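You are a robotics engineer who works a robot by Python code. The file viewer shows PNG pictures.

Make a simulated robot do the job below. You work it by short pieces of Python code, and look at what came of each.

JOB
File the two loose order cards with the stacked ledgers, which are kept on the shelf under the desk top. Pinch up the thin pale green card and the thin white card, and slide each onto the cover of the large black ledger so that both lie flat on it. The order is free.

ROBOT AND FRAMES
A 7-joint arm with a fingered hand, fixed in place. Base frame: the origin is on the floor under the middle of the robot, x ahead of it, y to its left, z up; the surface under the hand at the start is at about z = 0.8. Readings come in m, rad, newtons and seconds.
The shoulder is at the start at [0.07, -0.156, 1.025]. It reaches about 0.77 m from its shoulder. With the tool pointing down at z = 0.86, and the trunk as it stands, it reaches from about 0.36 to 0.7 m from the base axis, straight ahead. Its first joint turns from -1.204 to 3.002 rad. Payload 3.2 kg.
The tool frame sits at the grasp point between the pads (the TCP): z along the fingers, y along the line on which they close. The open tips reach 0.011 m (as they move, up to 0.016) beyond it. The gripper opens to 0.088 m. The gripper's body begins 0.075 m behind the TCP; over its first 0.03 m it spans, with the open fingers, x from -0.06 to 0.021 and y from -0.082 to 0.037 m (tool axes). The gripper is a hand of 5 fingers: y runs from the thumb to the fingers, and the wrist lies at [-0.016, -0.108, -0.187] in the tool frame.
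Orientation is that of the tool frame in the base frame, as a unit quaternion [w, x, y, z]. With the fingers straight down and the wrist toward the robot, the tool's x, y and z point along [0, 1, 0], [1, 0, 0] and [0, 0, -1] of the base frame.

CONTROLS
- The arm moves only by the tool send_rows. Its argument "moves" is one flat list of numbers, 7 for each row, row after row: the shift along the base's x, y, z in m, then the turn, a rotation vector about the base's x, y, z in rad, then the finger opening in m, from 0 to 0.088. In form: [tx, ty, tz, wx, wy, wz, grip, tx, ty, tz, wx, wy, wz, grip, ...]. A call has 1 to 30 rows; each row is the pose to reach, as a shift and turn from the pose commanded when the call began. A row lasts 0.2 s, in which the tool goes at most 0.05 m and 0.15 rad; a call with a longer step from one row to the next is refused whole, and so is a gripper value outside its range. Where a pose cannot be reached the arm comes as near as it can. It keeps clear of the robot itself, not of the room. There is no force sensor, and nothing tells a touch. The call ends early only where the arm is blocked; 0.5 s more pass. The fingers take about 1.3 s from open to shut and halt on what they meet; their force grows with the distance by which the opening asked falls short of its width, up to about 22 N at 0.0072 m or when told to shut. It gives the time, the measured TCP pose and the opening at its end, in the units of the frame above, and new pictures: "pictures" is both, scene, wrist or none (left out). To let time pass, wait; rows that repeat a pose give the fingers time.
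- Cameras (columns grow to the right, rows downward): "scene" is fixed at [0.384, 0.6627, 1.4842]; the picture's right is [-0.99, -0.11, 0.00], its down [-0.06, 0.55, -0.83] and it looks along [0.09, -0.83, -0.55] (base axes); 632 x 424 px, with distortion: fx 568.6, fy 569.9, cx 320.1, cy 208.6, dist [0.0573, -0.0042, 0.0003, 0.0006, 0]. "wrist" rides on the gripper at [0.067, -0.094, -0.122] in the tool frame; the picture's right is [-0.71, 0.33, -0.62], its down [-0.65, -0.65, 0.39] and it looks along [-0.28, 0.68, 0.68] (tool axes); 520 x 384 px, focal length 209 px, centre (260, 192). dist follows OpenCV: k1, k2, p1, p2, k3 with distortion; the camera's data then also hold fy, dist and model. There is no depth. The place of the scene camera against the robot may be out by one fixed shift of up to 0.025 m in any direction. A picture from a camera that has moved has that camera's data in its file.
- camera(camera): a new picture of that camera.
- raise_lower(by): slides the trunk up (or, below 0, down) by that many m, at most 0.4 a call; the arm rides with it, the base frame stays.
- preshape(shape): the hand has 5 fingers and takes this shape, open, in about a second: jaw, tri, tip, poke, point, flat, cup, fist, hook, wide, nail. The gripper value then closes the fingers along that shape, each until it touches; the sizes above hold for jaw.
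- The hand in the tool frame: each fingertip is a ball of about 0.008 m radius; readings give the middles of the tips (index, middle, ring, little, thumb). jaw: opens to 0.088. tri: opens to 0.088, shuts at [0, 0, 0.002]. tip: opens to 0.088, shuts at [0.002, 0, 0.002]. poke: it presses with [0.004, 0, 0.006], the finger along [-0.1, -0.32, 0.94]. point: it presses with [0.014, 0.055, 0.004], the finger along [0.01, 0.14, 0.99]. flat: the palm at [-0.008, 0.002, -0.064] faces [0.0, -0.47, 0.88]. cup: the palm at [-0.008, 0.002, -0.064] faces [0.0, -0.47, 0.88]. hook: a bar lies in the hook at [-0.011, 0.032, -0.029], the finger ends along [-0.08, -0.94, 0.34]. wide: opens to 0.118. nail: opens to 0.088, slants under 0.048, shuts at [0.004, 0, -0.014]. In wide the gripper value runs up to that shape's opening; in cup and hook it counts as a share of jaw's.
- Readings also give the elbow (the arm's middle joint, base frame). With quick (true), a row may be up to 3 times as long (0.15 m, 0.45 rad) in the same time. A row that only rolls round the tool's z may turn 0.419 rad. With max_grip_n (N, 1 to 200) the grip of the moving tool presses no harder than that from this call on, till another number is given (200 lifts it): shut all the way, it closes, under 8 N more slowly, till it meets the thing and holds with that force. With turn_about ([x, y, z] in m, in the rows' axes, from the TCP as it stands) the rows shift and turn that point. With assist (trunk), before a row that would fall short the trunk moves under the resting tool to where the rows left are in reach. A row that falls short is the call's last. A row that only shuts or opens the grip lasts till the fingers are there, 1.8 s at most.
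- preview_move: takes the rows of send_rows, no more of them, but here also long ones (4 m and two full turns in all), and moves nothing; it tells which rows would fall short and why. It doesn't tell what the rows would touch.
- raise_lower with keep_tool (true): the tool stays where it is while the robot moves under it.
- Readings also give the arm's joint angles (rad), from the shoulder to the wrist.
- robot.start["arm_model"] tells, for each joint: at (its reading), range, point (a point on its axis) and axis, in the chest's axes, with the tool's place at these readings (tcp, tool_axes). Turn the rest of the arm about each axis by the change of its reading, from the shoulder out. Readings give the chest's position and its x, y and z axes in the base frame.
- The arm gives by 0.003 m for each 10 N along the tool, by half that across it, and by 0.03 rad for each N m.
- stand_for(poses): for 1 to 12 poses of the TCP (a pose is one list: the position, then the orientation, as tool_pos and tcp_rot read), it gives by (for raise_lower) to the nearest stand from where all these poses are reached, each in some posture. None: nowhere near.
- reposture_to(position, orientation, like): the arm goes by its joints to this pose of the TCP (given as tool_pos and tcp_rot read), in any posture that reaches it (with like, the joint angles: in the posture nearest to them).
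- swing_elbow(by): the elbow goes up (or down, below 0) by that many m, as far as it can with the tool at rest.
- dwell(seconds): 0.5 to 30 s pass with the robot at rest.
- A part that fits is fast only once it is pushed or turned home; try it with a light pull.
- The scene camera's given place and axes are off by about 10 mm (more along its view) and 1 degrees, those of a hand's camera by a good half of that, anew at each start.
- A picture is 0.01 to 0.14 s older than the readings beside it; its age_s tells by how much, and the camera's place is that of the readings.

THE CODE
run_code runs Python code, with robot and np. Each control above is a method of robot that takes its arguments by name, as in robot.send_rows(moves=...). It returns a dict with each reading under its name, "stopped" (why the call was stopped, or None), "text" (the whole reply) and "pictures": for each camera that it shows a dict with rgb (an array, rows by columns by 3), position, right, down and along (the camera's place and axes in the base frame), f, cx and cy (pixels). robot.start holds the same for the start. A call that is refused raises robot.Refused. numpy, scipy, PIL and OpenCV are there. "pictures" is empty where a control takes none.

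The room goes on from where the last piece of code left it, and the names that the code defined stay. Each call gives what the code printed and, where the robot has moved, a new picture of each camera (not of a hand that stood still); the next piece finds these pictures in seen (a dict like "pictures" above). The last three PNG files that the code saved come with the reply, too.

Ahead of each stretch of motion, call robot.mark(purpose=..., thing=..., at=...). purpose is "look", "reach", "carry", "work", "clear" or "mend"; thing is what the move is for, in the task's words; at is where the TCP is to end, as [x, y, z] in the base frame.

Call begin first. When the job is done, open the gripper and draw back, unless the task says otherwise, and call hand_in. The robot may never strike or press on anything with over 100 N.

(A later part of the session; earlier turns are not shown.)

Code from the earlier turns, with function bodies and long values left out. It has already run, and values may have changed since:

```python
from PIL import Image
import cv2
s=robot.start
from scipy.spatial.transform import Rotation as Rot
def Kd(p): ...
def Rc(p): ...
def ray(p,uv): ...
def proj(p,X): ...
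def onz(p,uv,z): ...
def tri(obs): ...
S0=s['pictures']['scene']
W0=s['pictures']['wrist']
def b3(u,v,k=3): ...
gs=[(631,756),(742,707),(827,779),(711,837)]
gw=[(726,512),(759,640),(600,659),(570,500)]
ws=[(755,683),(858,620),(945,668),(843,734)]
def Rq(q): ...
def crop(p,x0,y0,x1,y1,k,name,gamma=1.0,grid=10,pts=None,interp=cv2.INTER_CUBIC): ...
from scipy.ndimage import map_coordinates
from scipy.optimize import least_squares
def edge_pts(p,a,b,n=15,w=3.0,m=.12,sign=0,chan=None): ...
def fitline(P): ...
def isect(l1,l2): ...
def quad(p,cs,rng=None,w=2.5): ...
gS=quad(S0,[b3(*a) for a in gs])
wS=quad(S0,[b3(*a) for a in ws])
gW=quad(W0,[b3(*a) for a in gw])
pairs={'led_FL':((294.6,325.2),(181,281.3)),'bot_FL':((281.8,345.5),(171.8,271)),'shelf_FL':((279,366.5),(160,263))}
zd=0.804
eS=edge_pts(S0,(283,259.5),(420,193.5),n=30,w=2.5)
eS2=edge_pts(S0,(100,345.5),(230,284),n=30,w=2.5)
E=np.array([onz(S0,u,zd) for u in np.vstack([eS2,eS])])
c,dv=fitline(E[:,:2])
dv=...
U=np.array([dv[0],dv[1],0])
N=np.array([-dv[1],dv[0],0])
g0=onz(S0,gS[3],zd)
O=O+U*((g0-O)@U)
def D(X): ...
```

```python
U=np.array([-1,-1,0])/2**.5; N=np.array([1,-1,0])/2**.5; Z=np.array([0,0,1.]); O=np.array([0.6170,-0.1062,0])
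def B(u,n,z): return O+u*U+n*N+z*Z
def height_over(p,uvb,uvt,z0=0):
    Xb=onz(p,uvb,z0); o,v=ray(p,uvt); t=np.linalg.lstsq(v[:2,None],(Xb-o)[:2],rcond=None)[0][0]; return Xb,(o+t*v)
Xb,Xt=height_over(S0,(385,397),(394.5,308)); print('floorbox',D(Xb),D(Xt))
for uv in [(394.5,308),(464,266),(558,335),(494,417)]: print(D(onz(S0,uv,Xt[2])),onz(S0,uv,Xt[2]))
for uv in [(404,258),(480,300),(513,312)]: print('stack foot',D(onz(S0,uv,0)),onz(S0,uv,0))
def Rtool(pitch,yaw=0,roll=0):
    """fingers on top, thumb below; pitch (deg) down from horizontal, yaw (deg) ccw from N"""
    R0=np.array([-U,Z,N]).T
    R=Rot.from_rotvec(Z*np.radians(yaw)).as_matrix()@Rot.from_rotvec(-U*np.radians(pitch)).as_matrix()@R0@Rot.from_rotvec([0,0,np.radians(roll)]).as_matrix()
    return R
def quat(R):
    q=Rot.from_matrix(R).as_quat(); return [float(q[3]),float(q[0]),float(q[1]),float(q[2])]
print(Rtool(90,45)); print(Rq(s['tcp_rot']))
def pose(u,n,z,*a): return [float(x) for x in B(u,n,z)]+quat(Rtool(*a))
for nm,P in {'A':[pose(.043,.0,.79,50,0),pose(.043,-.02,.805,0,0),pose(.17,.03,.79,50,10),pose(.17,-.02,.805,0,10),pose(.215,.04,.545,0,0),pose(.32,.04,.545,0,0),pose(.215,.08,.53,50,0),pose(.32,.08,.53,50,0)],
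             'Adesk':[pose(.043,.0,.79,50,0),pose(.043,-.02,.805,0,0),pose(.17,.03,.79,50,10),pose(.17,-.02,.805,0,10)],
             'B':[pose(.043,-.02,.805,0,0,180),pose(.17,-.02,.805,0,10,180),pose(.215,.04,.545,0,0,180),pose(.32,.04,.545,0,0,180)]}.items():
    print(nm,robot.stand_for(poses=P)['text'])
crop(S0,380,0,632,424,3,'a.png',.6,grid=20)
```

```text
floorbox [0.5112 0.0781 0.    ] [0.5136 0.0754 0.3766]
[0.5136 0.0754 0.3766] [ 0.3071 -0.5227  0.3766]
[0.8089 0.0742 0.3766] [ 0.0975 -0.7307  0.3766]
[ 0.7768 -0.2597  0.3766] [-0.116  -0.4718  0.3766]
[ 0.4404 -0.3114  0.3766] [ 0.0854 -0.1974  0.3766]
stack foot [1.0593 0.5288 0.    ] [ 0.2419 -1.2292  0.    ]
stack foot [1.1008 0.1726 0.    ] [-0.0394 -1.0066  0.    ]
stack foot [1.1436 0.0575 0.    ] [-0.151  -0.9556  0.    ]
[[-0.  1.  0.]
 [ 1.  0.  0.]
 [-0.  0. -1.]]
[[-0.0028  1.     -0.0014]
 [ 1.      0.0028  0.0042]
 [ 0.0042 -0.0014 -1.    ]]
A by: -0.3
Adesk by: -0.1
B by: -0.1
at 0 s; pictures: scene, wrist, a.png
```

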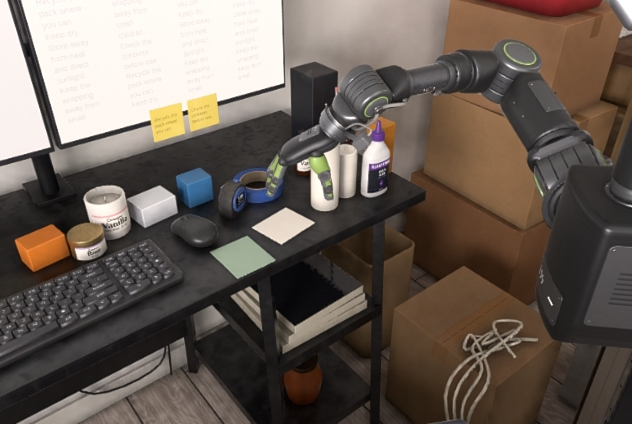

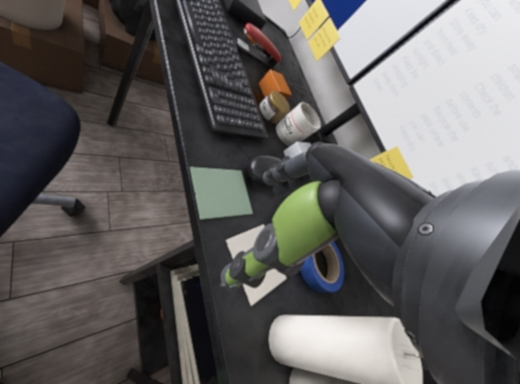

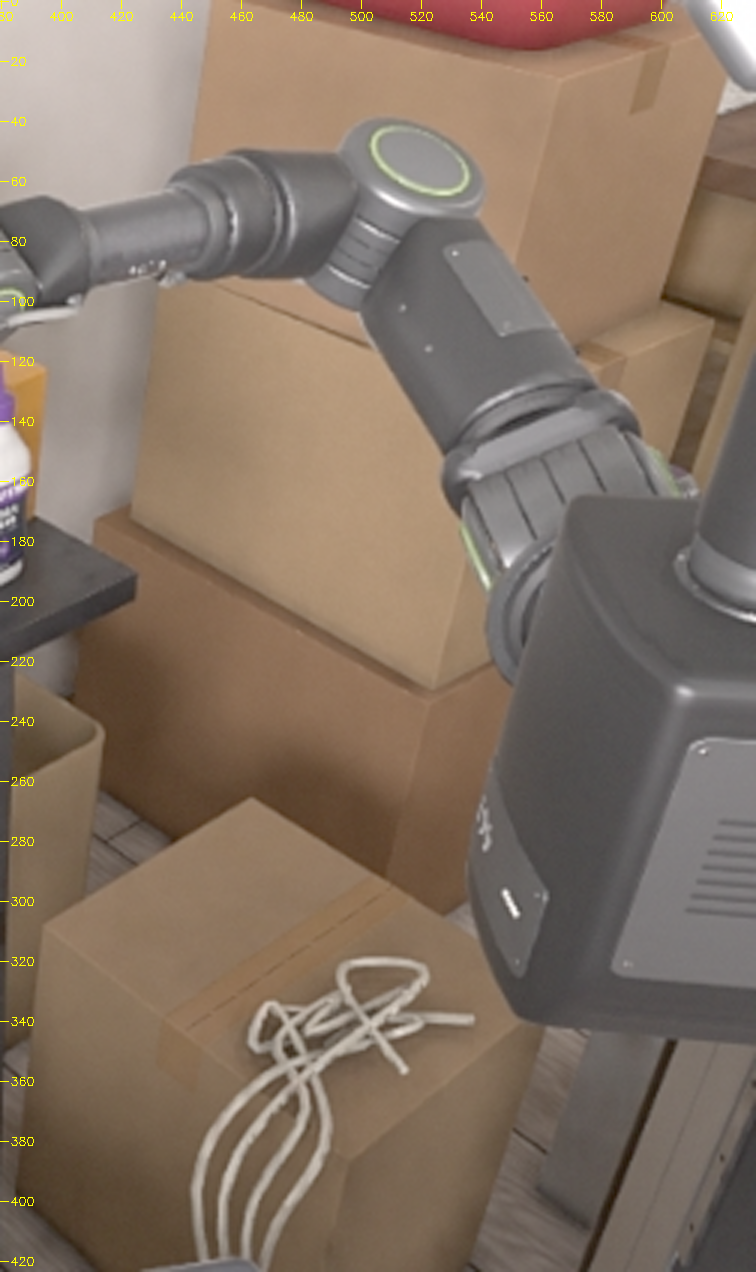

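```python
am=s['arm_model']; q0=np.array(am['at']); PT=np.array(am['point']); AX=np.array(am['axis']); AX/=np.linalg.norm(AX,axis=1)[:,None]; RG=np.array(am['range'])
T0=np.array(am['tcp']); 
uu,_,vv=np.linalg.svd(np.array(am['tool_axes']).T); R0t=uu@vv
def fk(q,chest):
    R=np.eye(3);t=np.zeros(3);pts=[]
    for i in range(7):
        pts.append(R@PT[i]+t+chest)
        Ri=Rot.from_rotvec(AX[i]*(q[i]-q0[i])).as_matrix()
        t=t+R@(PT[i]-Ri@PT[i]);R=R@Ri
    return R@T0+t+chest,R@R0t,np.array(pts)
def ik(p,R,q,chest,wreg=.02):
    qs=q.copy()
    for it in range(3):
        def f(x):
            a,b,_=fk(x,chest);return np.r_[(a-p)*10,Rot.from_matrix(b@R.T).as_rotvec()*2,(x-qs)*wreg]
        qs=least_squares(f,np.clip(qs,RG[:,0]+1e-3,RG[:,1]-1e-3),bounds=(RG[:,0],RG[:,1])).x
    a,b,pts=fk(qs,chest);return qs,np.linalg.norm(a-p),pts
from scipy.spatial.transform import Slerp
def path(p0,R0,wps,step=.04,rstep=.13):
    out=[]
    for p1,R1 in wps:
        ang=np.linalg.norm(Rot.from_matrix(R1@R0.T).as_rotvec());n=int(max(1,np.ceil(max(np.linalg.norm(p1-p0)/step,ang/rstep))))
        sl=Slerp([0,1],Rot.from_matrix([R0,R1]))
        for i in range(1,n+1): out.append((p0+(p1-p0)*i/n,sl(i/n).as_matrix()))
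        p0,R0=p1,R1
    return out
def sim(seq,q,p,R,dz):
    for nm,dz2,(u,n,z),ang in seq:
        if dz2!=dz: p=p+Z*(dz2-dz); dz=dz2
        ch=np.array([0.0005,-.002,1.0245+dz]);worst=0
        for pp,RR in path(p,R,[(B(u,n,z),Rtool(*ang))]):
            q,e,pts=ik(pp,RR,q,ch);worst=max(worst,e)
        p,R=pp,RR
        print(f'{nm:10s} err {worst:.4f} q',q.round(2),'elbow',D(pts[3]).round(2),'wrist',D(pts[5]).round(2))
seq=[('w hover',-.09,(.16,.11,.83),(90,10)),('w drag',-.09,(.17,.03,.81),(90,10)),('g hover',-.09,(.04,.07,.83),(90,10)),('g drag',-.09,(.04,.035,.81),(90,10)),
('g pre',-.09,(.045,-.06,.82),(0,10)),('g pinch',-.09,(.04,-.018,.805),(0,10)),('back',-.09,(.1,-.1,.81),(0,10)),('down',-.3,(.22,-.05,.56),(0,10)),('in',-.3,(.215,.04,.545),(0,10)),('push',-.3,(.215,.07,.52),(50,10)),
('out',-.3,(.2,-.06,.6),(30,10)),('up',-.3,(.18,-.06,.8),(0,10)),('w pinch',-.3,(.17,-.018,.805),(0,10)),('back',-.3,(.2,-.1,.81),(0,10)),('down',-.3,(.32,-.05,.56),(0,10)),('in',-.3,(.32,.04,.545),(0,10)),('push',-.3,(.32,.07,.52),(50,10))]
sim(seq,q0.copy(),np.array(s['tool_pos']),Rq(s['tcp_rot']),0)
def rows_from(p0,R0,wps):
    return [float(x) for p,R,g in wps for x in list(p-p0)+list(Rot.from_matrix(R@R0.T).as_rotvec())+[g]]
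r=robot.preview_move(moves=rows_from(np.array(s['tool_pos']),Rq(s['tcp_rot']),[(B(*x[2]),Rtool(*x[3]),.05) for x in seq[:7]]));print(r['text'])
```

```text
w hover    err 0.0000 q [ 2.4   0.93  0.71  1.56  1.44  1.14 -1.96] elbow [ 0.47 -0.13  1.04] wrist [0.19 0.01 1.02]
w drag     err 0.0000 q [ 2.53  1.05  0.66  1.95  1.31  1.26 -1.71] elbow [ 0.5  -0.14  1.04] wrist [ 0.2  -0.07  1.  ]
g hover    err 0.0000 q [ 2.17  0.53  0.87  1.27  1.55  1.18 -1.84] elbow [ 0.36 -0.14  1.05] wrist [ 0.07 -0.03  1.02]
g drag     err 0.0000 q [ 2.2   0.54  0.85  1.44  1.5   1.18 -1.69] elbow [ 0.37 -0.14  1.05] wrist [ 0.07 -0.07  1.  ]
g pre      err 0.0089 q [ 2.04 -0.4   0.2   1.73  0.91  2.01 -0.27] elbow [ 0.2  -0.27  1.01] wrist [ 0.1  -0.24  0.73]
g pinch    err 0.0036 q [ 1.87 -0.38  0.07  1.53  0.87  1.99 -0.26] elbow [ 0.19 -0.26  0.98] wrist [ 0.09 -0.2   0.7 ]
back       err 0.0216 q [ 2.21 -0.4   0.31  2.06  1.04  2.01 -0.12] elbow [ 0.21 -0.29  1.05] wrist [ 0.15 -0.28  0.75]
down       err 0.0217 q [ 1.94 -0.4  -0.05  2.15  1.16  2.01  0.37] elbow [ 0.2  -0.26  0.78] wrist [ 0.26 -0.23  0.49]
in         err 0.0128 q [ 1.65 -0.36 -0.36  1.79  1.09  1.96  0.37] elbow [ 0.2  -0.24  0.72] wrist [ 0.26 -0.14  0.44]
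push       err 0.0000 q [ 2.29 -0.33 -0.29  2.2   0.56  0.98  0.31] elbow [ 0.23 -0.27  0.86] wrist [ 0.27 -0.13  0.59]
out        err 0.0023 q [ 2.55 -0.4   0.27  2.51  1.08  1.58  0.13] elbow [ 0.24 -0.32  0.9 ] wrist [ 0.25 -0.27  0.6 ]
up         err 0.0068 q [ 2.97 -0.27  0.26  2.51  0.88  1.82 -0.19] elbow [ 0.32 -0.35  0.95] wrist [ 0.22 -0.24  0.69]
w pinch    err 0.0000 q [ 2.89 -0.27  0.1   2.4   0.77  1.73 -0.16] elbow [ 0.31 -0.34  0.95] wrist [ 0.22 -0.2   0.7 ]
back       err 0.0202 q [ 2.97 -0.19  0.42  2.51  1.01  1.99 -0.29] elbow [ 0.33 -0.35  0.96] wrist [ 0.21 -0.27  0.69]
down       err 0.0256 q [ 1.66 -0.4  -0.31  2.24  1.34  2.01  0.81] elbow [ 0.19 -0.25  0.72] wrist [ 0.36 -0.22  0.47]
in         err 0.0087 q [ 1.49 -0.32 -0.56  1.94  1.22  1.94  0.74] elbow [ 0.21 -0.23  0.68] wrist [ 0.37 -0.14  0.44]
push       err 0.0000 q [ 2.07 -0.4  -0.64  2.37  0.28  1.16  0.77] elbow [ 0.21 -0.26  0.82] wrist [ 0.37 -0.13  0.59]
every row is in reach
fingertips at the last pose, as now bent (base frame): [[0.48, -0.097, 0.86], [0.472, -0.115, 0.862], [0.458, -0.127, 0.861], [0.433, -0.131, 0.857], [0.477, -0.106, 0.758]]
at 0 s; pictures: scene, wrist
```

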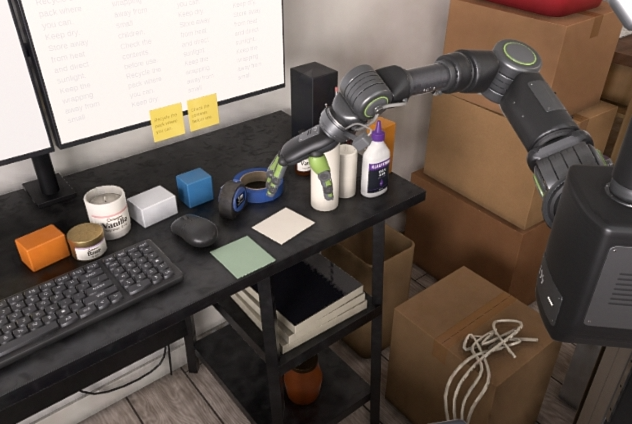

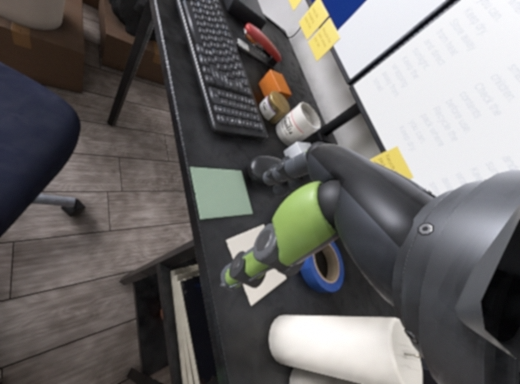

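```python
def ik_e(p,R,q,chest,ez):
    def f(x):
        a,b,pts=fk(x,chest);return np.r_[(a-p)*30,Rot.from_matrix(b@R.T).as_rotvec()*6,(pts[3][2]-ez)*1.0,(x-q)*.003]
    x=least_squares(f,np.clip(q,RG[:,0]+1e-3,RG[:,1]-1e-3),bounds=(RG[:,0],RG[:,1])).x
    a,b,pts=fk(x,chest);return x,np.linalg.norm(a-p),pts
def margin(q): return np.minimum(q-RG[:,0],RG[:,1]-q).min()
for nm,X,ang,dzs in [('g pinch',(.04,-.018,.805),(0,10),(-.1,-.2,-.3)),('w pinch',(.17,-.018,.805),(0,10),(-.1,-.3)),('in L',(.215,.04,.545),(0,10),(-.3,-.38)),('in R',(.32,.04,.545),(0,10),(-.3,-.38)),('push R',(.32,.07,.52),(50,10),(-.3,)),('drag g',(.04,.07,.81),(90,10),(0,-.1,-.2))]:
    for dz in dzs:
        ch=np.array([0.0005,-.002,1.0245+dz]);q=np.array([1.3,.9,.3,1.7,1.0,1.2,-1.0]);print(nm,dz)
        for de in (0.08,0,-.08,-.15,-.2,-.24):
            q,e,pts=ik_e(B(*X),Rtool(*ang),q,ch,ch[2]+de)
            print(f'   e {e:.4f} m {margin(q):.2f}',q.round(2),'elbow',D(pts[3]).round(2),pts[3].round(2))
```

```text
-0.18  0.69]
g pinch -0.2
   e 0.0001 m 0.00 [ 1.61  0.6   1.13  1.8  -0.61  2.01 -1.36] elbow [ 0.35 -0.11  0.82] [ 0.29 -0.28  0.82]
   e 0.0000 m 0.00 [ 1.61  0.6   1.13  1.8  -0.62  2.01 -1.36] elbow [ 0.35 -0.11  0.82] [ 0.29 -0.28  0.82]
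   e 0.0000 m 0.21 [ 1.17  0.67  1.62  1.8  -0.98  1.79 -1.58] elbow [ 0.38 -0.12  0.74] [ 0.27 -0.29  0.74]
   e 0.0000 m 0.48 [ 0.76  0.58  2.08  1.8  -1.28  1.53 -1.7 ] elbow [ 0.39 -0.15  0.67] [ 0.23 -0.27  0.67]
   e 0.0000 m 0.16 [ 0.49  0.38  2.41  1.8  -1.54  1.27 -1.75] elbow [ 0.38 -0.21  0.62] [ 0.2  -0.23  0.62]
   e 0.0000 m 0.00 [ 0.36  0.23  2.57  1.8  -1.71  1.11 -1.74] elbow [ 0.37 -0.25  0.6 ] [ 0.18 -0.2   0.6 ]
g pinch -0.3
   e 0.0000 m 0.06 [ 2.01  0.6   1.01  1.9  -0.3   1.95 -1.36] elbow [ 0.36 -0.12  0.8 ] [ 0.27 -0.28  0.8 ]
   e 0.0000 m 0.20 [ 1.58  0.71  1.47  1.9  -0.67  1.81 -1.64] elbow [ 0.38 -0.11  0.72] [ 0.28 -0.3   0.72]
   e 0.0000 m 0.41 [ 1.13  0.66  1.95  1.9  -0.96  1.6  -1.84] elbow [ 0.38 -0.12  0.64] [ 0.27 -0.29  0.64]
   e 0.0000 m 0.22 [ 0.78  0.47  2.34  1.9  -1.22  1.33 -1.98] elbow [ 0.36 -0.16  0.57] [ 0.25 -0.25  0.57]
   e 0.0000 m 0.00 [ 0.59  0.24  2.57  1.9  -1.42  1.1  -2.04] elbow [ 0.34 -0.21  0.53] [ 0.23 -0.2   0.53]
   e 0.0000 m 0.00 [ 0.59  0.24  2.57  1.9  -1.42  1.1  -2.04] elbow [ 0.34 -0.21  0.53] [ 0.23 -0.2   0.53]
w pinch -0.1
   e 0.0002 m 0.00 [ 1.07  1.03  1.32  2.03 -1.12  2.01 -1.3 ] elbow [ 0.47 -0.12  0.85] [ 0.2  -0.36  0.85]
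   e 0.0001 m 0.00 [ 1.06  1.03  1.32  2.03 -1.12  2.01 -1.3 ] elbow [ 0.47 -0.12  0.85] [ 0.2  -0.36  0.85]
   e 0.0000 m 0.00 [ 1.05  1.03  1.33  2.03 -1.13  2.   -1.31] elbow [ 0.47 -0.12  0.84] [ 0.2  -0.36  0.84]
   e 0.0000 m 0.33 [ 0.3   0.95  2.15  2.03 -1.45  1.67 -1.41] elbow [ 0.51 -0.17  0.77] [ 0.13 -0.35  0.77]
   e 0.0000 m 0.00 [-0.04  0.72  2.57  2.03 -1.68  1.39 -1.41] elbow [ 0.52 -0.23  0.73] [ 0.08 -0.31  0.73]
   e 0.0000 m 0.00 [-0.04  0.71  2.57  2.03 -1.68  1.39 -1.41] elbow [ 0.52 -0.23  0.73] [ 0.08 -0.31  0.73]
w pinch -0.3
   e 0.0000 m 0.07 [ 2.36  1.07  0.67  2.4  -0.46  1.94 -1.37] elbow [ 0.49 -0.13  0.8 ] [ 0.18 -0.37  0.8 ]
   e 0.0000 m 0.11 [ 1.6   1.25  1.43  2.4  -0.72  1.78 -1.62] elbow [ 0.51 -0.12  0.72] [ 0.17 -0.38  0.72]
   e 0.0000 m 0.11 [ 0.7   1.14  2.34  2.4  -0.92  1.56 -1.82] elbow [ 0.51 -0.13  0.64] [ 0.16 -0.37  0.64]
   e 0.0001 m 0.00 [ 0.47  1.01  2.57  2.4  -1.01  1.45 -1.9 ] elbow [ 0.5  -0.15  0.61] [ 0.16 -0.36  0.61]
   e 0.0001 m 0.00 [ 0.47  1.01  2.57  2.4  -1.01  1.45 -1.9 ] elbow [ 0.5  -0.15  0.61] [ 0.16 -0.36  0.61]
   e 0.0002 m 0.00 [ 0.47  1.01  2.57  2.4  -1.01  1.44 -1.9 ] elbow [ 0.5  -0.15  0.61] [ 0.16 -0.36  0.61]
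in L -0.3
   e 0.0001 m 0.00 [ 1.68 -0.29 -0.31  1.79  1.02  2.01  0.34] elbow [ 0.21 -0.22  0.72] [ 0.31 -0.09  0.72]
   e 0.0000 m 0.00 [ 1.68 -0.29 -0.31  1.79  1.02  2.01  0.34] elbow [ 0.21 -0.22  0.72] [ 0.31 -0.09  0.72]
   e 0.0001 m 0.00 [ 1.63 -0.4  -0.4   1.79  1.14  1.92  0.39] elbow [ 0.2  -0.25  0.71] [ 0.3  -0.07  0.71]
   e 0.0002 m 0.00 [ 1.63 -0.4  -0.4   1.79  1.14  1.92  0.39] elbow [ 0.2  -0.25  0.71] [ 0.3  -0.07  0.71]
   e 0.0002 m 0.00 [ 1.63 -0.4  -0.4   1.79  1.14  1.92  0.39] elbow [ 0.2  -0.25  0.71] [ 0.3  -0.07  0.71]
   e 0.0003 m 0.00 [ 1.63 -0.4  -0.4   1.79  1.14  1.92  0.39] elbow [ 0.2  -0.25  0.71] [ 0.3  -0.07  0.71]
in L -0.38
   e 0.0001 m 0.00 [ 1.67  1.14  0.71  2.06 -0.87  2.01 -1.02] elbow [ 0.49 -0.11  0.64] [ 0.19 -0.37  0.64]
   e 0.0000 m 0.00 [ 1.67  1.15  0.72  2.06 -0.88  2.01 -1.02] elbow [ 0.49 -0.11  0.64] [ 0.19 -0.37  0.64]
   e 0.0000 m 0.29 [ 0.57  1.26  1.93  2.06 -1.2   1.72 -1.2 ] elbow [ 0.54 -0.15  0.56] [ 0.13 -0.38  0.56]
   e 0.0000 m 0.00 [ 0.01  1.08  2.57  2.06 -1.39  1.5  -1.26] elbow [ 0.55 -0.18  0.51] [ 0.09 -0.37  0.51]
   e 0.0001 m 0.00 [ 0.01  1.07  2.57  2.06 -1.39  1.5  -1.26] elbow [ 0.55 -0.18  0.51] [ 0.09 -0.37  0.51]
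   e 0.0002 m 0.00 [ 0.01  1.07  2.57  2.06 -1.39  1.5  -1.26] elbow [ 0.55 -0.18  0.51] [ 0.09 -0.37  0.51]
in R -0.3
   e 0.0001 m 0.00 [ 1.53 -0.24 -0.5   1.94  1.15  2.01  0.71] elbow [ 0.22 -0.21  0.69] [ 0.31 -0.11  0.69]
   e 0.0000 m 0.00 [ 1.53 -0.24 -0.5   1.94  1.15  2.01  0.71] elbow [ 0.22 -0.21  0.69] [ 0.31 -0.11  0.69]
   e 0.0000 m 0.00 [ 1.42 -0.4  -0.63  1.94  1.31  1.86  0.76] elbow [ 0.2  -0.25  0.67] [ 0.3  -0.07  0.67]
   e 0.0001 m 0.00 [ 1.42 -0.4  -0.64  1.94  1.31  1.86  0.76] elbow [ 0.2  -0.25  0.67] [ 0.3  -0.07  0.67]
   e 0.0002 m 0.00 [ 1.42 -0.4  -0.64  1.94  1.31  1.86  0.76] elbow [ 0.2  -0.25  0.67] [ 0.3  -0.07  0.67]
   e 0.0002 m 0.00 [ 1.42 -0.4  -0.64  1.94  1.31  1.86  0.76] elbow [ 0.2  -0.25  0.67] [ 0.3  -0.07  0.67]
in R -0.38
   e 0.0000 m 0.00 [ 1.85 -0.26 -0.5   2.22  0.98  2.01  0.7 ] elbow [ 0.22 -0.22  0.69] [ 0.31 -0.11  0.69]
   e 0.0000 m 0.00 [ 1.76 -0.4  -0.58  2.21  1.12  1.88  0.78] elbow [ 0.2  -0.24  0.67] [ 0.3  -0.07  0.67]
   e 0.0001 m 0.00 [ 1.76 -0.4  -0.58  2.21  1.12  1.88  0.78] elbow [ 0.2  -0.24  0.67] [ 0.3  -0.07  0.67]
   e 0.0002 m 0.00 [ 1.76 -0.4  -0.58  2.21  1.12  1.88  0.78] elbow [ 0.2  -0.24  0.67] [ 0.31 -0.07  0.67]
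   e 0.0003 m 0.00 [ 1.76 -0.4  -0.58  2.21  1.12  1.88  0.78] elbow [ 0.2  -0.24  0.67] [ 0.31 -0.07  0.67]
   e 0.0004 m 0.00 [ 1.76 -0.4  -0.58  2.21  1.12  1.88  0.78] elbow [ 0.2  -0.24  0.67] [ 0.31 -0.07  0.67]
push R -0.3
   e 0.0000 m 0.15 [ 0.14  1.97  2.31  2.37 -0.23  1.21 -0.85] elbow [ 0.58 -0.18  0.8 ] [ 0.08 -0.39  0.8 ]
   e 0.0000 m 0.15 [ 1.38  1.88  1.21  2.37 -0.31  1.12 -1.22] elbow [ 0.63 -0.21  0.72] [ 0.02 -0.4   0.72]
   e 0.0000 m 0.15 [ 2.12  2.13  0.61  2.37 -0.35  1.01 -1.57] elbow [ 0.64 -0.26  0.64] [-0.02 -0.38  0.64]
   e 0.0000 m 0.13 [ 2.4   2.44  0.46  2.37 -0.35  0.9  -1.93] elbow [ 0.62 -0.31  0.57] [-0.03 -0.33  0.57]
   e 0.0000 m 0.00 [ 2.47  2.57  0.45  2.37 -0.33  0.86 -2.07] elbow [ 0.6  -0.32  0.55] [-0.03 -0.3   0.55]
   e 0.0001 m 0.00 [ 2.47  2.57  0.45  2.37 -0.33  0.86 -2.07] elbow [ 0.6  -0.32  0.55] [-0.03 -0.3   0.55]
drag g 0
   e 0.0000 m 0.90 [ 2.01  0.5   0.76  1.31  1.43  0.99 -1.65] elbow [ 0.34 -0.13  1.1 ] [ 0.28 -0.26  1.1 ]
   e 0.0000 m 0.71 [ 1.58  0.68  1.46  1.31  0.97  1.3  -1.78] elbow [ 0.37 -0.11  1.02] [ 0.28 -0.29  1.02]
   e 0.0000 m 0.39 [ 1.12  0.58  2.17  1.31  0.53  1.51 -2.01] elbow [ 0.36 -0.12  0.94] [ 0.28 -0.27  0.94]
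   e 0.0000 m 0.00 [ 0.92  0.4   2.57  1.31  0.2   1.59 -2.21] elbow [ 0.34 -0.15  0.9 ] [ 0.27 -0.24  0.9 ]
   e 0.0001 m 0.00 [ 0.92  0.4   2.57  1.31  0.2   1.59 -2.21] elbow [ 0.34 -0.15  0.9 ] [ 0.27 -0.24  0.9 ]
   e 0.0001 m 0.00 [ 0.92  0.4   2.57  1.31  0.2   1.59 -2.21] elbow [ 0.34 -0.15  0.9 ] [ 0.27 -0.24  0.9 ]
drag g -0.1
   e 0.0000 m 0.71 [ 2.    0.62  1.14  1.28  1.33  1.3  -1.85] elbow [ 0.37 -0.12  1.  ] [ 0.27 -0.28  1.  ]
   e 0.0000 m 0.43 [ 1.53  0.64  1.87  1.28  0.86  1.58 -1.99] elbow [ 0.36 -0.11  0.92] [ 0.29 -0.28  0.92]
   e 0.0000 m 0.00 [ 1.14  0.38  2.57  1.28  0.27  1.76 -2.29] elbow [ 0.32 -0.14  0.85] [ 0.29 -0.24  0.85]
   e 0.0001 m 0.00 [ 1.14  0.39  2.57  1.28  0.27  1.76 -2.29] elbow [ 0.32 -0.14  0.85] [ 0.29 -0.24  0.85]
   e 0.0001 m 0.00 [ 1.14  0.39  2.57  1.28  0.27  1.76 -2.29] elbow [ 0.32 -0.14  0.85] [ 0.29 -0.24  0.85]
   e 0.0001 m 0.00 [ 1.14  0.39  2.57  1.28  0.27  1.76 -2.29] elbow [ 0.32 -0.14  0.85] [ 0.29 -0.24  0.85]
drag g -0.2
   e 0.0000 m 0.43 [ 1.93  0.56  1.55  1.09  1.18  1.57 -2.06] elbow [ 0.35 -0.13  0.9 ] [ 0.28 -0.26  0.9 ]
   e 0.0000 m 0.14 [ 1.48  0.38  2.43  1.09  0.44  1.84 -2.32] elbow [ 0.31 -0.13  0.82] [ 0.31 -0.23  0.82]
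   e 0.0001 m 0.00 [ 1.43  0.31  2.57  1.09  0.29  1.86 -2.39] elbow [ 0.29 -0.14  0.81] [ 0.31 -0.22  0.81]
   e 0.0002 m 0.00 [ 1.43  0.31  2.57  1.09  0.29  1.86 -2.38] elbow [ 0.29 -0.14  0.81] [ 0.31 -0.22  0.81]
   e 0.0002 m 0.00 [ 1.43  0.31  2.57  1.09  0.29  1.86 -2.38] elbow [ 0.29 -0.14  0.81] [ 0.31 -0.22  0.81]
   e 0.0003 m 0.00 [ 1.42  0.31  2.57  1.09  0.29  1.86 -2.38] elbow [ 0.29 -0.14  0.81] [ 0.31 -0.22  0.81]
at 0 s; pictures: none, as the robot has not moved
```

```python
def best(X,ang,dz,qi=(0.7,1.1,1.9,2.0,-1.1,1.6,-1.3)):
    ch=np.array([0.0005,-.002,1.0245+dz]);q=np.array(qi);res=[]
    for de in (-.16,-.12,-.08,-.04,0,.04,.08):
        q,e,pts=ik_e(B(*X),Rtool(*ang),q,ch,ch[2]+de)
        if e<.001: res.append((margin(q),q,D(pts[3])))
    if not res: return 'none'
    m,q,el=max(res,key=lambda r:r[0]); return f'm {m:.2f} {q.round(2)} elbow {el.round(2)}'
for nm,X,p,dzs in [('w pinch',(.17,-.018,.805),12,(-.1,)),('w back',(.18,-.11,.82),12,(-.1,)),('g pinch',(.04,-.018,.805),12,(-.1,-.36)),('pre R',(.32,-.05,.56),12,(-.3,-.36)),('in R',(.32,.04,.545),12,(-.3,-.36,-.42)),('in L',(.215,.04,.545),12,(-.3,-.36)),('push R',(.32,.04,.52),52,(-.3,-.36))]:
    for dz in dzs:
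        for yaw in (0,15,30):
            print(nm,dz,yaw,best(X,(p,yaw),dz))
```

```text
w pinch -0.1 0 m 0.21 [ 0.4   0.85  2.14  2.1  -1.23  1.8  -1.66] elbow [ 0.48 -0.17  0.76]
w pinch -0.1 15 m 0.28 [ 0.33  1.1   2.15  2.23 -1.17  1.62 -1.42] elbow [ 0.53 -0.16  0.8 ]
w pinch -0.1 30 m 0.22 [ 1.81  1.25  0.57  2.29 -0.95  1.71 -0.96] elbow [ 0.52 -0.12  0.92]
w back -0.1 0 m 0.00 [ 0.44  0.77  1.92  2.28 -1.43  2.01 -1.89] elbow [ 0.47 -0.18  0.75]
w back -0.1 15 m 0.08 [ 0.58  1.05  1.72  2.44 -1.29  1.92 -1.63] elbow [ 0.5  -0.15  0.8 ]
w back -0.1 30 none
g pinch -0.1 0 m 0.21 [ 0.79  0.43  1.93  1.58 -1.14  1.8  -1.65] elbow [ 0.35 -0.17  0.76]
g pinch -0.1 15 m 0.44 [ 0.69  0.62  1.98  1.79 -1.14  1.56 -1.54] elbow [ 0.41 -0.16  0.76]
g pinch -0.1 30 m 0.59 [ 0.8   0.87  1.81  1.93 -1.06  1.41 -1.3 ] elbow [ 0.45 -0.13  0.8 ]
g pinch -0.36 0 m 0.31 [ 1.16  0.35  2.25  1.77 -0.92  1.65 -2.25] elbow [ 0.31 -0.15  0.58]
g pinch -0.36 15 m 0.42 [ 1.31  0.67  2.08  1.99 -0.54  1.58 -2.01] elbow [ 0.37 -0.11  0.62]
g pinch -0.36 30 m 0.39 [ 2.12  0.96  1.24  2.13 -0.12  1.41 -1.44] elbow [ 0.45 -0.12  0.74]
pre R -0.3 0 m 0.00 [-0.34  1.31  2.44  2.37 -1.32  2.01 -1.28] elbow [ 0.59 -0.19  0.64]
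pre R -0.3 15 m 0.12 [ 1.99  2.16  0.1   2.4  -1.63  1.46 -1.02] elbow [ 0.65 -0.28  0.64]
pre R -0.3 30 m 0.15 [ 1.69  2.17  0.41  2.36 -1.76  1.29 -0.67] elbow [ 0.66 -0.29  0.68]
pre R -0.36 0 none
pre R -0.36 15 none
pre R -0.36 30 none
in R -0.3 0 m 0.03 [ 1.    1.42  1.22  2.12 -0.92  1.97 -0.98] elbow [ 0.56 -0.15  0.68]
in R -0.3 15 m 0.37 [ 2.19  2.    0.13  2.14 -1.4   1.39 -0.88] elbow [ 0.63 -0.24  0.64]
in R -0.3 30 m 0.44 [ 1.8   1.92  0.47  2.07 -1.54  1.3  -0.53] elbow [ 0.64 -0.23  0.68]
in R -0.36 0 m 0.20 [ 2.41  2.17  0.12  2.31 -1.27  1.42 -1.33] elbow [ 0.62 -0.25  0.54]
in R -0.36 15 m 0.18 [ 2.04  2.17  0.45  2.33 -1.36  1.18 -1.  ] elbow [ 0.65 -0.28  0.58]
in R -0.36 30 m 0.25 [ 1.74  2.15  0.73  2.26 -1.55  1.03 -0.57] elbow [ 0.66 -0.28  0.62]
in R -0.42 0 m 0.05 [ 2.47  2.44  0.29  2.47 -1.23  1.14 -1.57] elbow [ 0.61 -0.3   0.44]
in R -0.42 15 m 0.03 [ 2.17  2.44  0.58  2.48 -1.26  0.85 -1.21] elbow [ 0.64 -0.33  0.48]
in R -0.42 30 m 0.11 [ 1.94  2.42  0.82  2.4  -1.53  0.66 -0.66] elbow [ 0.66 -0.33  0.52]
in L -0.3 0 m 0.22 [ 0.16  0.92  2.34  1.93 -1.25  1.65 -1.37] elbow [ 0.52 -0.19  0.56]
in L -0.3 15 m 0.33 [ 0.62  1.26  1.73  2.01 -1.08  1.67 -1.04] elbow [ 0.54 -0.15  0.64]
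in L -0.3 30 m 0.49 [ 1.03  1.41  1.25  2.02 -1.18  1.52 -0.75] elbow [ 0.56 -0.14  0.68]
in L -0.36 0 m 0.28 [ 0.34  1.09  2.25  2.1  -1.07  1.72 -1.46] elbow [ 0.53 -0.16  0.54]
in L -0.36 15 m 0.32 [ 0.99  1.39  1.48  2.2  -0.95  1.66 -1.11] elbow [ 0.55 -0.14  0.62]
in L -0.36 30 m 0.31 [ 0.63  1.57  1.81  2.2  -1.13  1.39 -0.83] elbow [ 0.58 -0.16  0.65]
push R -0.3 0 m 0.06 [ 2.48  2.43  0.3   2.45 -0.46  1.24 -1.87] elbow [ 0.61 -0.3   0.56]
push R -0.3 15 m 0.04 [ 2.18  2.42  0.59  2.47 -0.29  0.84 -1.88] elbow [ 0.64 -0.32  0.6 ]
push R -0.3 30 m 0.12 [ 1.96  2.39  0.83  2.39 -0.1   0.42 -1.93] elbow [ 0.66 -0.33  0.64]
push R -0.36 0 none
push R -0.36 15 none
push R -0.36 30 m 0.02 [ 2.17  2.52  0.94  2.49  0.49  0.59 -2.55] elbow [ 0.64 -0.34  0.54]
at 0 s; pictures: none, as the robot has not moved
```

```python
def prev(seq,p0=None,R0=None,dz0=0):
    p0=np.array(s['tool_pos']) if p0 is None else p0; R0=Rq(s['tcp_rot']) if R0 is None else R0
    r=robot.preview_move(moves=rows_from(p0,R0,[(B(*x[2])-Z*(x[1]-dz0),Rtool(*x[3]),.08) for x in seq]));print(r['text'].split('fingertips')[0]);return r
d1=-.09;d2=-.29
seqA=[('g hover',d1,(.045,.0,.83),(88,10)),('g drag',d1,(.045,-.036,.81),(88,10)),('w hover',d1,(.17,.043,.83),(88,10)),('w drag',d1,(.17,-.04,.81),(88,10)),
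('w pre',d1,(.17,-.05,.815),(45,12)),('w pre',d1,(.17,-.03,.805),(12,15)),('w pinch',d1,(.17,-.018,.805),(12,15)),('back',d1,(.17,-.095,.825),(15,12)),('down',d1,(.21,-.09,.775),(15,8)),
('pre',d2,(.22,-.03,.57),(12,8)),('in',d2,(.22,.04,.545),(12,8)),('push0',d2,(.22,.02,.53),(52,8)),('push1',d2,(.22,.075,.52),(52,8)),('out',d2,(.2,-.02,.57),(45,12)),
('up',d2,(.08,-.08,.72),(20,25)),('up',d2,(.05,-.06,.80),(12,25)),('g pinch',d2,(.043,-.018,.805),(12,25)),('back',d2,(.043,-.11,.825),(15,25)),('down',d2,(.12,-.1,.7),(15,25)),('pre',d2,(.32,-.04,.57),(12,25)),('in',d2,(.323,.04,.545),(12,25)),('push0',d2,(.335,.025,.53),(52,25)),('push1',d2,(.335,.08,.52),(52,25)),('out',d2,(.28,-.05,.58),(45,25))]
r=prev(seqA); print(r.keys())
```

```text
would fall short: row 5, 20, 21, 24 (row 5: joint 4 at its end (1 is at the shoulder); short by 0.003 m and 0.122 rad; the last pose is in reach with the trunk moved by 0.1 m; with assist the robot looks for a place from which the rows are in reach)

dict_keys(['stopped', 'text', 'would fall short', 'fingertips at the last pose, as now bent (base frame)', 'pictures'])
at 0 s; pictures: scene, wrist
```

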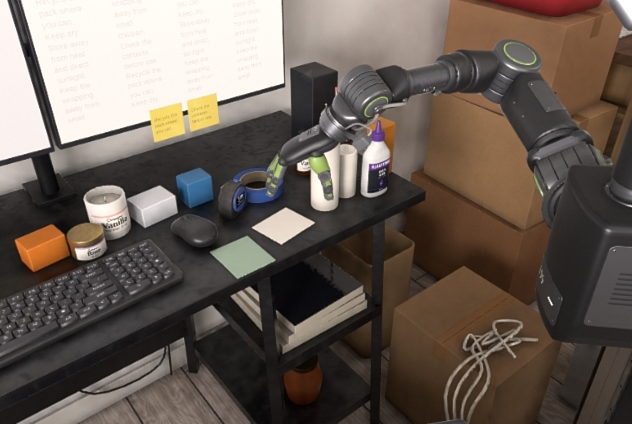

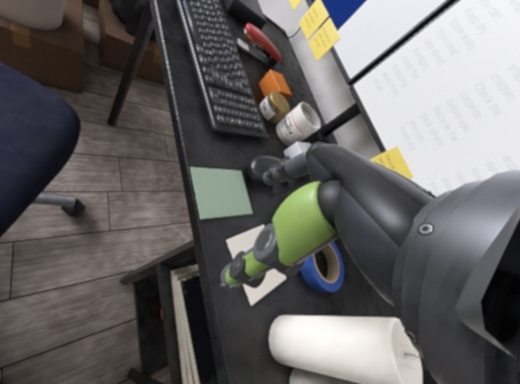

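```python
def prevs(seq,p0=None,R0=None,dz0=0):
    p0=np.array(s['tool_pos']) if p0 is None else p0; R0=Rq(s['tcp_rot']) if R0 is None else R0
    r=robot.preview_move(moves=rows_from(p0,R0,[(B(*x[2])-Z*(x[1]-dz0),Rtool(*x[3]),.08) for x in seq]));return r.get('would fall short','ok')[:150]
def mk(d1,d2,yw,yl,yg,ur=.323):
    return [('g hover',d1,(.045,.0,.83),(88,5)),('g drag',d1,(.045,-.036,.81),(88,5)),('w hover',d1,(.17,.043,.83),(88,5)),('w drag',d1,(.16,-.04,.81),(88,5)),
('w pre',d1,(.16,-.035,.805),(45,yw)),('w pre',d1,(.16,-.025,.805),(12,yw)),('w pinch',d1,(.16,-.018,.805),(12,yw)),('back',d1,(.16,-.095,.825),(15,yw)),('down',d1,(.21,-.09,.825-.26-(d2-d1)),(15,yl)),
('pre',d2,(.22,-.03,.57),(12,yl)),('in',d2,(.22,.04,.545),(12,yl)),('push0',d2,(.22,.02,.53),(52,yl)),('push1',d2,(.22,.075,.52),(52,yl)),('out',d2,(.19,-.02,.57),(45,yl)),
('up',d2,(.08,-.08,.72),(20,yg)),('up',d2,(.05,-.06,.80),(12,yg)),('g pinch',d2,(.043,-.018,.805),(12,yg)),('back',d2,(.03,-.10,.825),(15,yg)),('down',d2,(.1,-.1,.68),(15,yg)),('pre',d2,(ur-.02,-.02,.57),(12,yg)),('in',d2,(ur,.04,.545),(12,yg)),('push0',d2,(ur+.012,.025,.53),(52,yg)),('push1',d2,(ur+.012,.08,.52),(52,yg)),('out',d2,(.27,-.02,.56),(45,yg))]
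for d1,yw,yl in((-.09,8,0),(0,8,0)):
  for d2 in (-.22,-.26,-.30,-.34):
    for yg in (10,25,35):
        print(d1,d2,yg,prevs(mk(d1,d2,yw,yl,yg)))
```

```text
-0.09 -0.22 10 ok
-0.09 -0.22 25 ok
-0.09 -0.22 35 ok
-0.09 -0.26 10 row 24 (row 24: joint 4 at its end (1 is at the shoulder); short by 0.021 m and 0.017 rad; the last pose is in reach with the trunk moved by 0.05 m; w
-0.09 -0.26 25 row 24 (row 24: joint 4 at its end (1 is at the shoulder); short by 0.022 m and 0.017 rad; the last pose is in reach with the trunk moved by 0.05 m; w
-0.09 -0.26 35 row 24 (row 24: joint 4 at its end (1 is at the shoulder); short by 0.005 m and 0.0 rad; the last pose is in reach with the trunk moved by 0.05 m; wit
-0.09 -0.3 10 row 22, 24 (row 22: joint 4 at its end (1 is at the shoulder); short by 0.006 m and 0.14 rad; the last pose is in reach with the trunk moved by 0.1 m;
-0.09 -0.3 25 row 24 (row 24: joint 4 at its end (1 is at the shoulder); short by 0.06 m and 0.052 rad; the last pose is in reach with the trunk moved by 0.1 m; wit
-0.09 -0.3 35 row 20, 24 (row 20: joint 4 at its end (1 is at the shoulder); short by 0.221 m and 0.035 rad; the last pose is in reach with the trunk moved by 0.05 
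-0.09 -0.34 10 row 20, 22, 23, 24 (row 20: joint 4 at its end (1 is at the shoulder); short by 0.122 m and 0.017 rad; the last pose is in reach with the trunk moved 
-0.09 -0.34 25 row 20, 21, 22, 23, 24 (row 20: joint 4 at its end (1 is at the shoulder); short by 0.22 m and 0.035 rad; the last pose is in reach with the trunk mov
-0.09 -0.34 35 row 19, 20, 21, 22, 23, 24 (row 19: joint 4 at its end (1 is at the shoulder); short by 0.035 m and 0.0 rad; the last pose is in reach with the trunk 
0 -0.22 10 ok
0 -0.22 25 ok
0 -0.22 35 ok
0 -0.26 10 row 24 (row 24: joint 4 at its end (1 is at the shoulder); short by 0.026 m and 0.017 rad; the last pose is in reach with the trunk moved by 0.05 m; w
0 -0.26 25 row 24 (row 24: joint 4 at its end (1 is at the shoulder); short by 0.021 m and 0.017 rad; the last pose is in reach with the trunk moved by 0.05 m; w
0 -0.26 35 row 24 (row 24: joint 4 at its end (1 is at the shoulder); short by 0.005 m and 0.0 rad; the last pose is in reach with the trunk moved by 0.05 m; wit
0 -0.3 10 row 22, 24 (row 22: joint 4 at its end (1 is at the shoulder); short by 0.006 m and 0.14 rad; the last pose is in reach with the trunk moved by 0.1 m;
0 -0.3 25 row 24 (row 24: joint 4 at its end (1 is at the shoulder); short by 0.06 m and 0.052 rad; the last pose is in reach with the trunk moved by 0.1 m; wit
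0 -0.3 35 row 20, 24 (row 20: joint 4 at its end (1 is at the shoulder); short by 0.221 m and 0.035 rad; the last pose is in reach with the trunk moved by 0.05 
0 -0.34 10 row 20, 22, 23, 24 (row 20: joint 4 at its end (1 is at the shoulder); short by 0.122 m and 0.017 rad; the last pose is in reach with the trunk moved 
0 -0.34 25 row 20, 21, 22, 23, 24 (row 20: joint 4 at its end (1 is at the shoulder); short by 0.22 m and 0.035 rad; the last pose is in reach with the trunk mov
0 -0.34 35 row 19, 20, 21, 22, 23, 24 (row 19: joint 4 at its end (1 is at the shoulder); short by 0.035 m and 0.0 rad; the last pose is in reach with the trunk
at 0 s; pictures: scene, wrist
```

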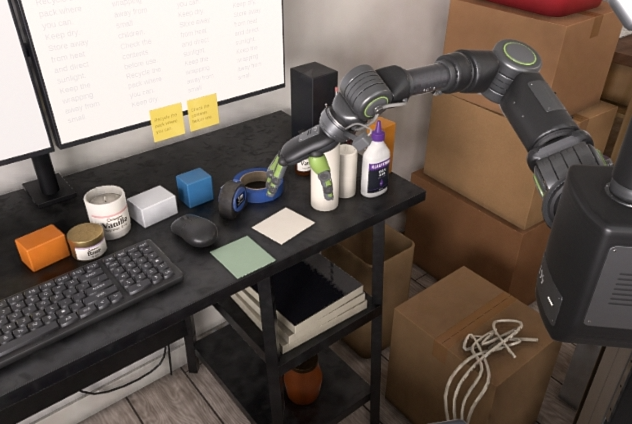

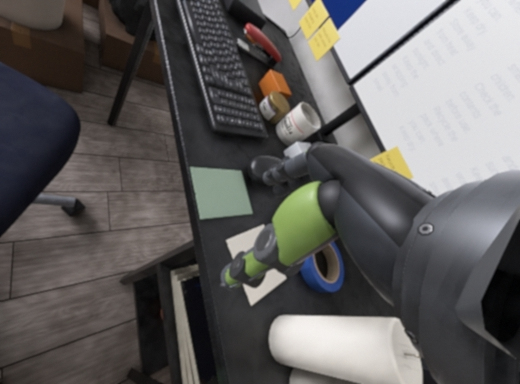

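```python
cmd={'p':np.array(s['tool_pos']),'R':Rq(s['tcp_rot']),'g':.088}
LOG=[]; last=s
def plan(wps,v=.04,w=.13,ease=True):
    """wps: (p,R,g); evenly timed rows through them, easing in and out"""
    P=[cmd['p']]+[np.array(x[0]) for x in wps];Rs=[cmd['R']]+[x[1] for x in wps];G=[cmd['g']]+[x[2] for x in wps]
    c=[0]
    for i in range(1,len(P)):
        c.append(c[-1]+max(np.linalg.norm(P[i]-P[i-1])/v,np.linalg.norm(Rot.from_matrix(Rs[i]@Rs[i-1].T).as_rotvec())/w,1e-3))
    T=c[-1]
    if ease and T>1.5:
        n=int(np.ceil(T+1)); ws=np.ones(n); ws[0]=.6; ws[-1]=.4
    else: ws=np.ones(int(np.ceil(T-1e-6)))
    ts=np.minimum(np.cumsum(ws)/ws.sum()*T,T)
    sl=Slerp(c,Rot.from_matrix(Rs))
    return [(np.array([np.interp(t,c,[p[k] for p in P]) for k in range(3)]),sl(t).as_matrix(),float(np.interp(t,c,G))) for t in ts]
def tipsw(r): return np.array(r['tool_pos'])+np.array(r['fingertips'])@Rq(r['tcp_rot']).T
def report(r):
    Rm=Rq(r['tcp_rot'])
    print('t',r['clock'],'stopped',r['stopped'],'w',r['gripper_width'],'chest',r['chest position'])
    print('tcp D',D(r['tool_pos']),'cmd D',D(cmd['p']),'rot err(U,N,Z)',np.array([U,N,Z])@Rot.from_matrix(Rm@cmd['R'].T).as_rotvec())
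    print('tips tool',r['fingertips']);print('tips D',D(tipsw(r)).round(4).tolist())
    print('q',r['joint angles'],'elbow D',D(r['elbow']))
def send(rows,pictures='both',**kw):
    global last
    r=robot.send_rows(moves=rows_from(cmd['p'],cmd['R'],rows),pictures=pictures,**kw)
    cmd.update(p=rows[-1][0].copy(),R=rows[-1][1].copy(),g=rows[-1][2]); last=r; LOG.append(r); report(r)
    if r['stopped'] or 'short' in r['text']: print(r['text'])
    return r
def pv(rows):
    r=robot.preview_move(moves=rows_from(cmd['p'],cmd['R'],rows)); print(len(rows),'rows:',r['text'].split('fingertips')[0]); return 'would fall short' not in r
MID=np.array([-0.0102,0.0524,0.0021])
def at_mid(u,n,z,R): return B(u,n,z)-R@MID   # TCP that puts the middle fingertip's centre there
Rd=Rtool(88,5)
pg=at_mid(.047,.056,.804+.008+.018,Rd)
rows=plan([(pg,Rd,.088)])
if pv(rows):
    robot.mark(purpose='reach',thing='pale green card',at=[float(x) for x in pg])
    r=send(rows)
    W1=r['pictures']['wrist'];S1=r['pictures']['scene'];r1=r
    crop(W1,0,0,520,384,3,'a.png',.7,grid=20)
    crop(S1,170,100,400,320,6,'b.png',.7)
```

```text
7 rows: every row is in reach

t 2.5 stopped None w 0.0878 chest [0.001, -0.0015, 1.0245]
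tcp D [0.0404 0.001  0.8312] cmd D [0.0414 0.0029 0.8303] rot err(U,N,Z) [-0.0025 -0.002  -0.0009]
tips tool [[0.0085, 0.0503, -0.0012], [-0.0102, 0.0524, 0.0021], [-0.0282, 0.0499, -0.0004], [-0.0459, 0.0463, -0.0191], [0.0001, -0.0518, 0.0018]]
tips D [[0.0276, 0.0503, 0.834], [0.0461, 0.0541, 0.8308], [0.0642, 0.0531, 0.8333], [0.0822, 0.0504, 0.8519], [0.0448, -0.0505, 0.8277]]
q [2.138, 0.478, 0.782, 1.583, 1.375, 1.171, -1.351] elbow D [ 0.3444 -0.1368  1.1298]
at 2 s; pictures: scene, wrist, a.png, b.png
```

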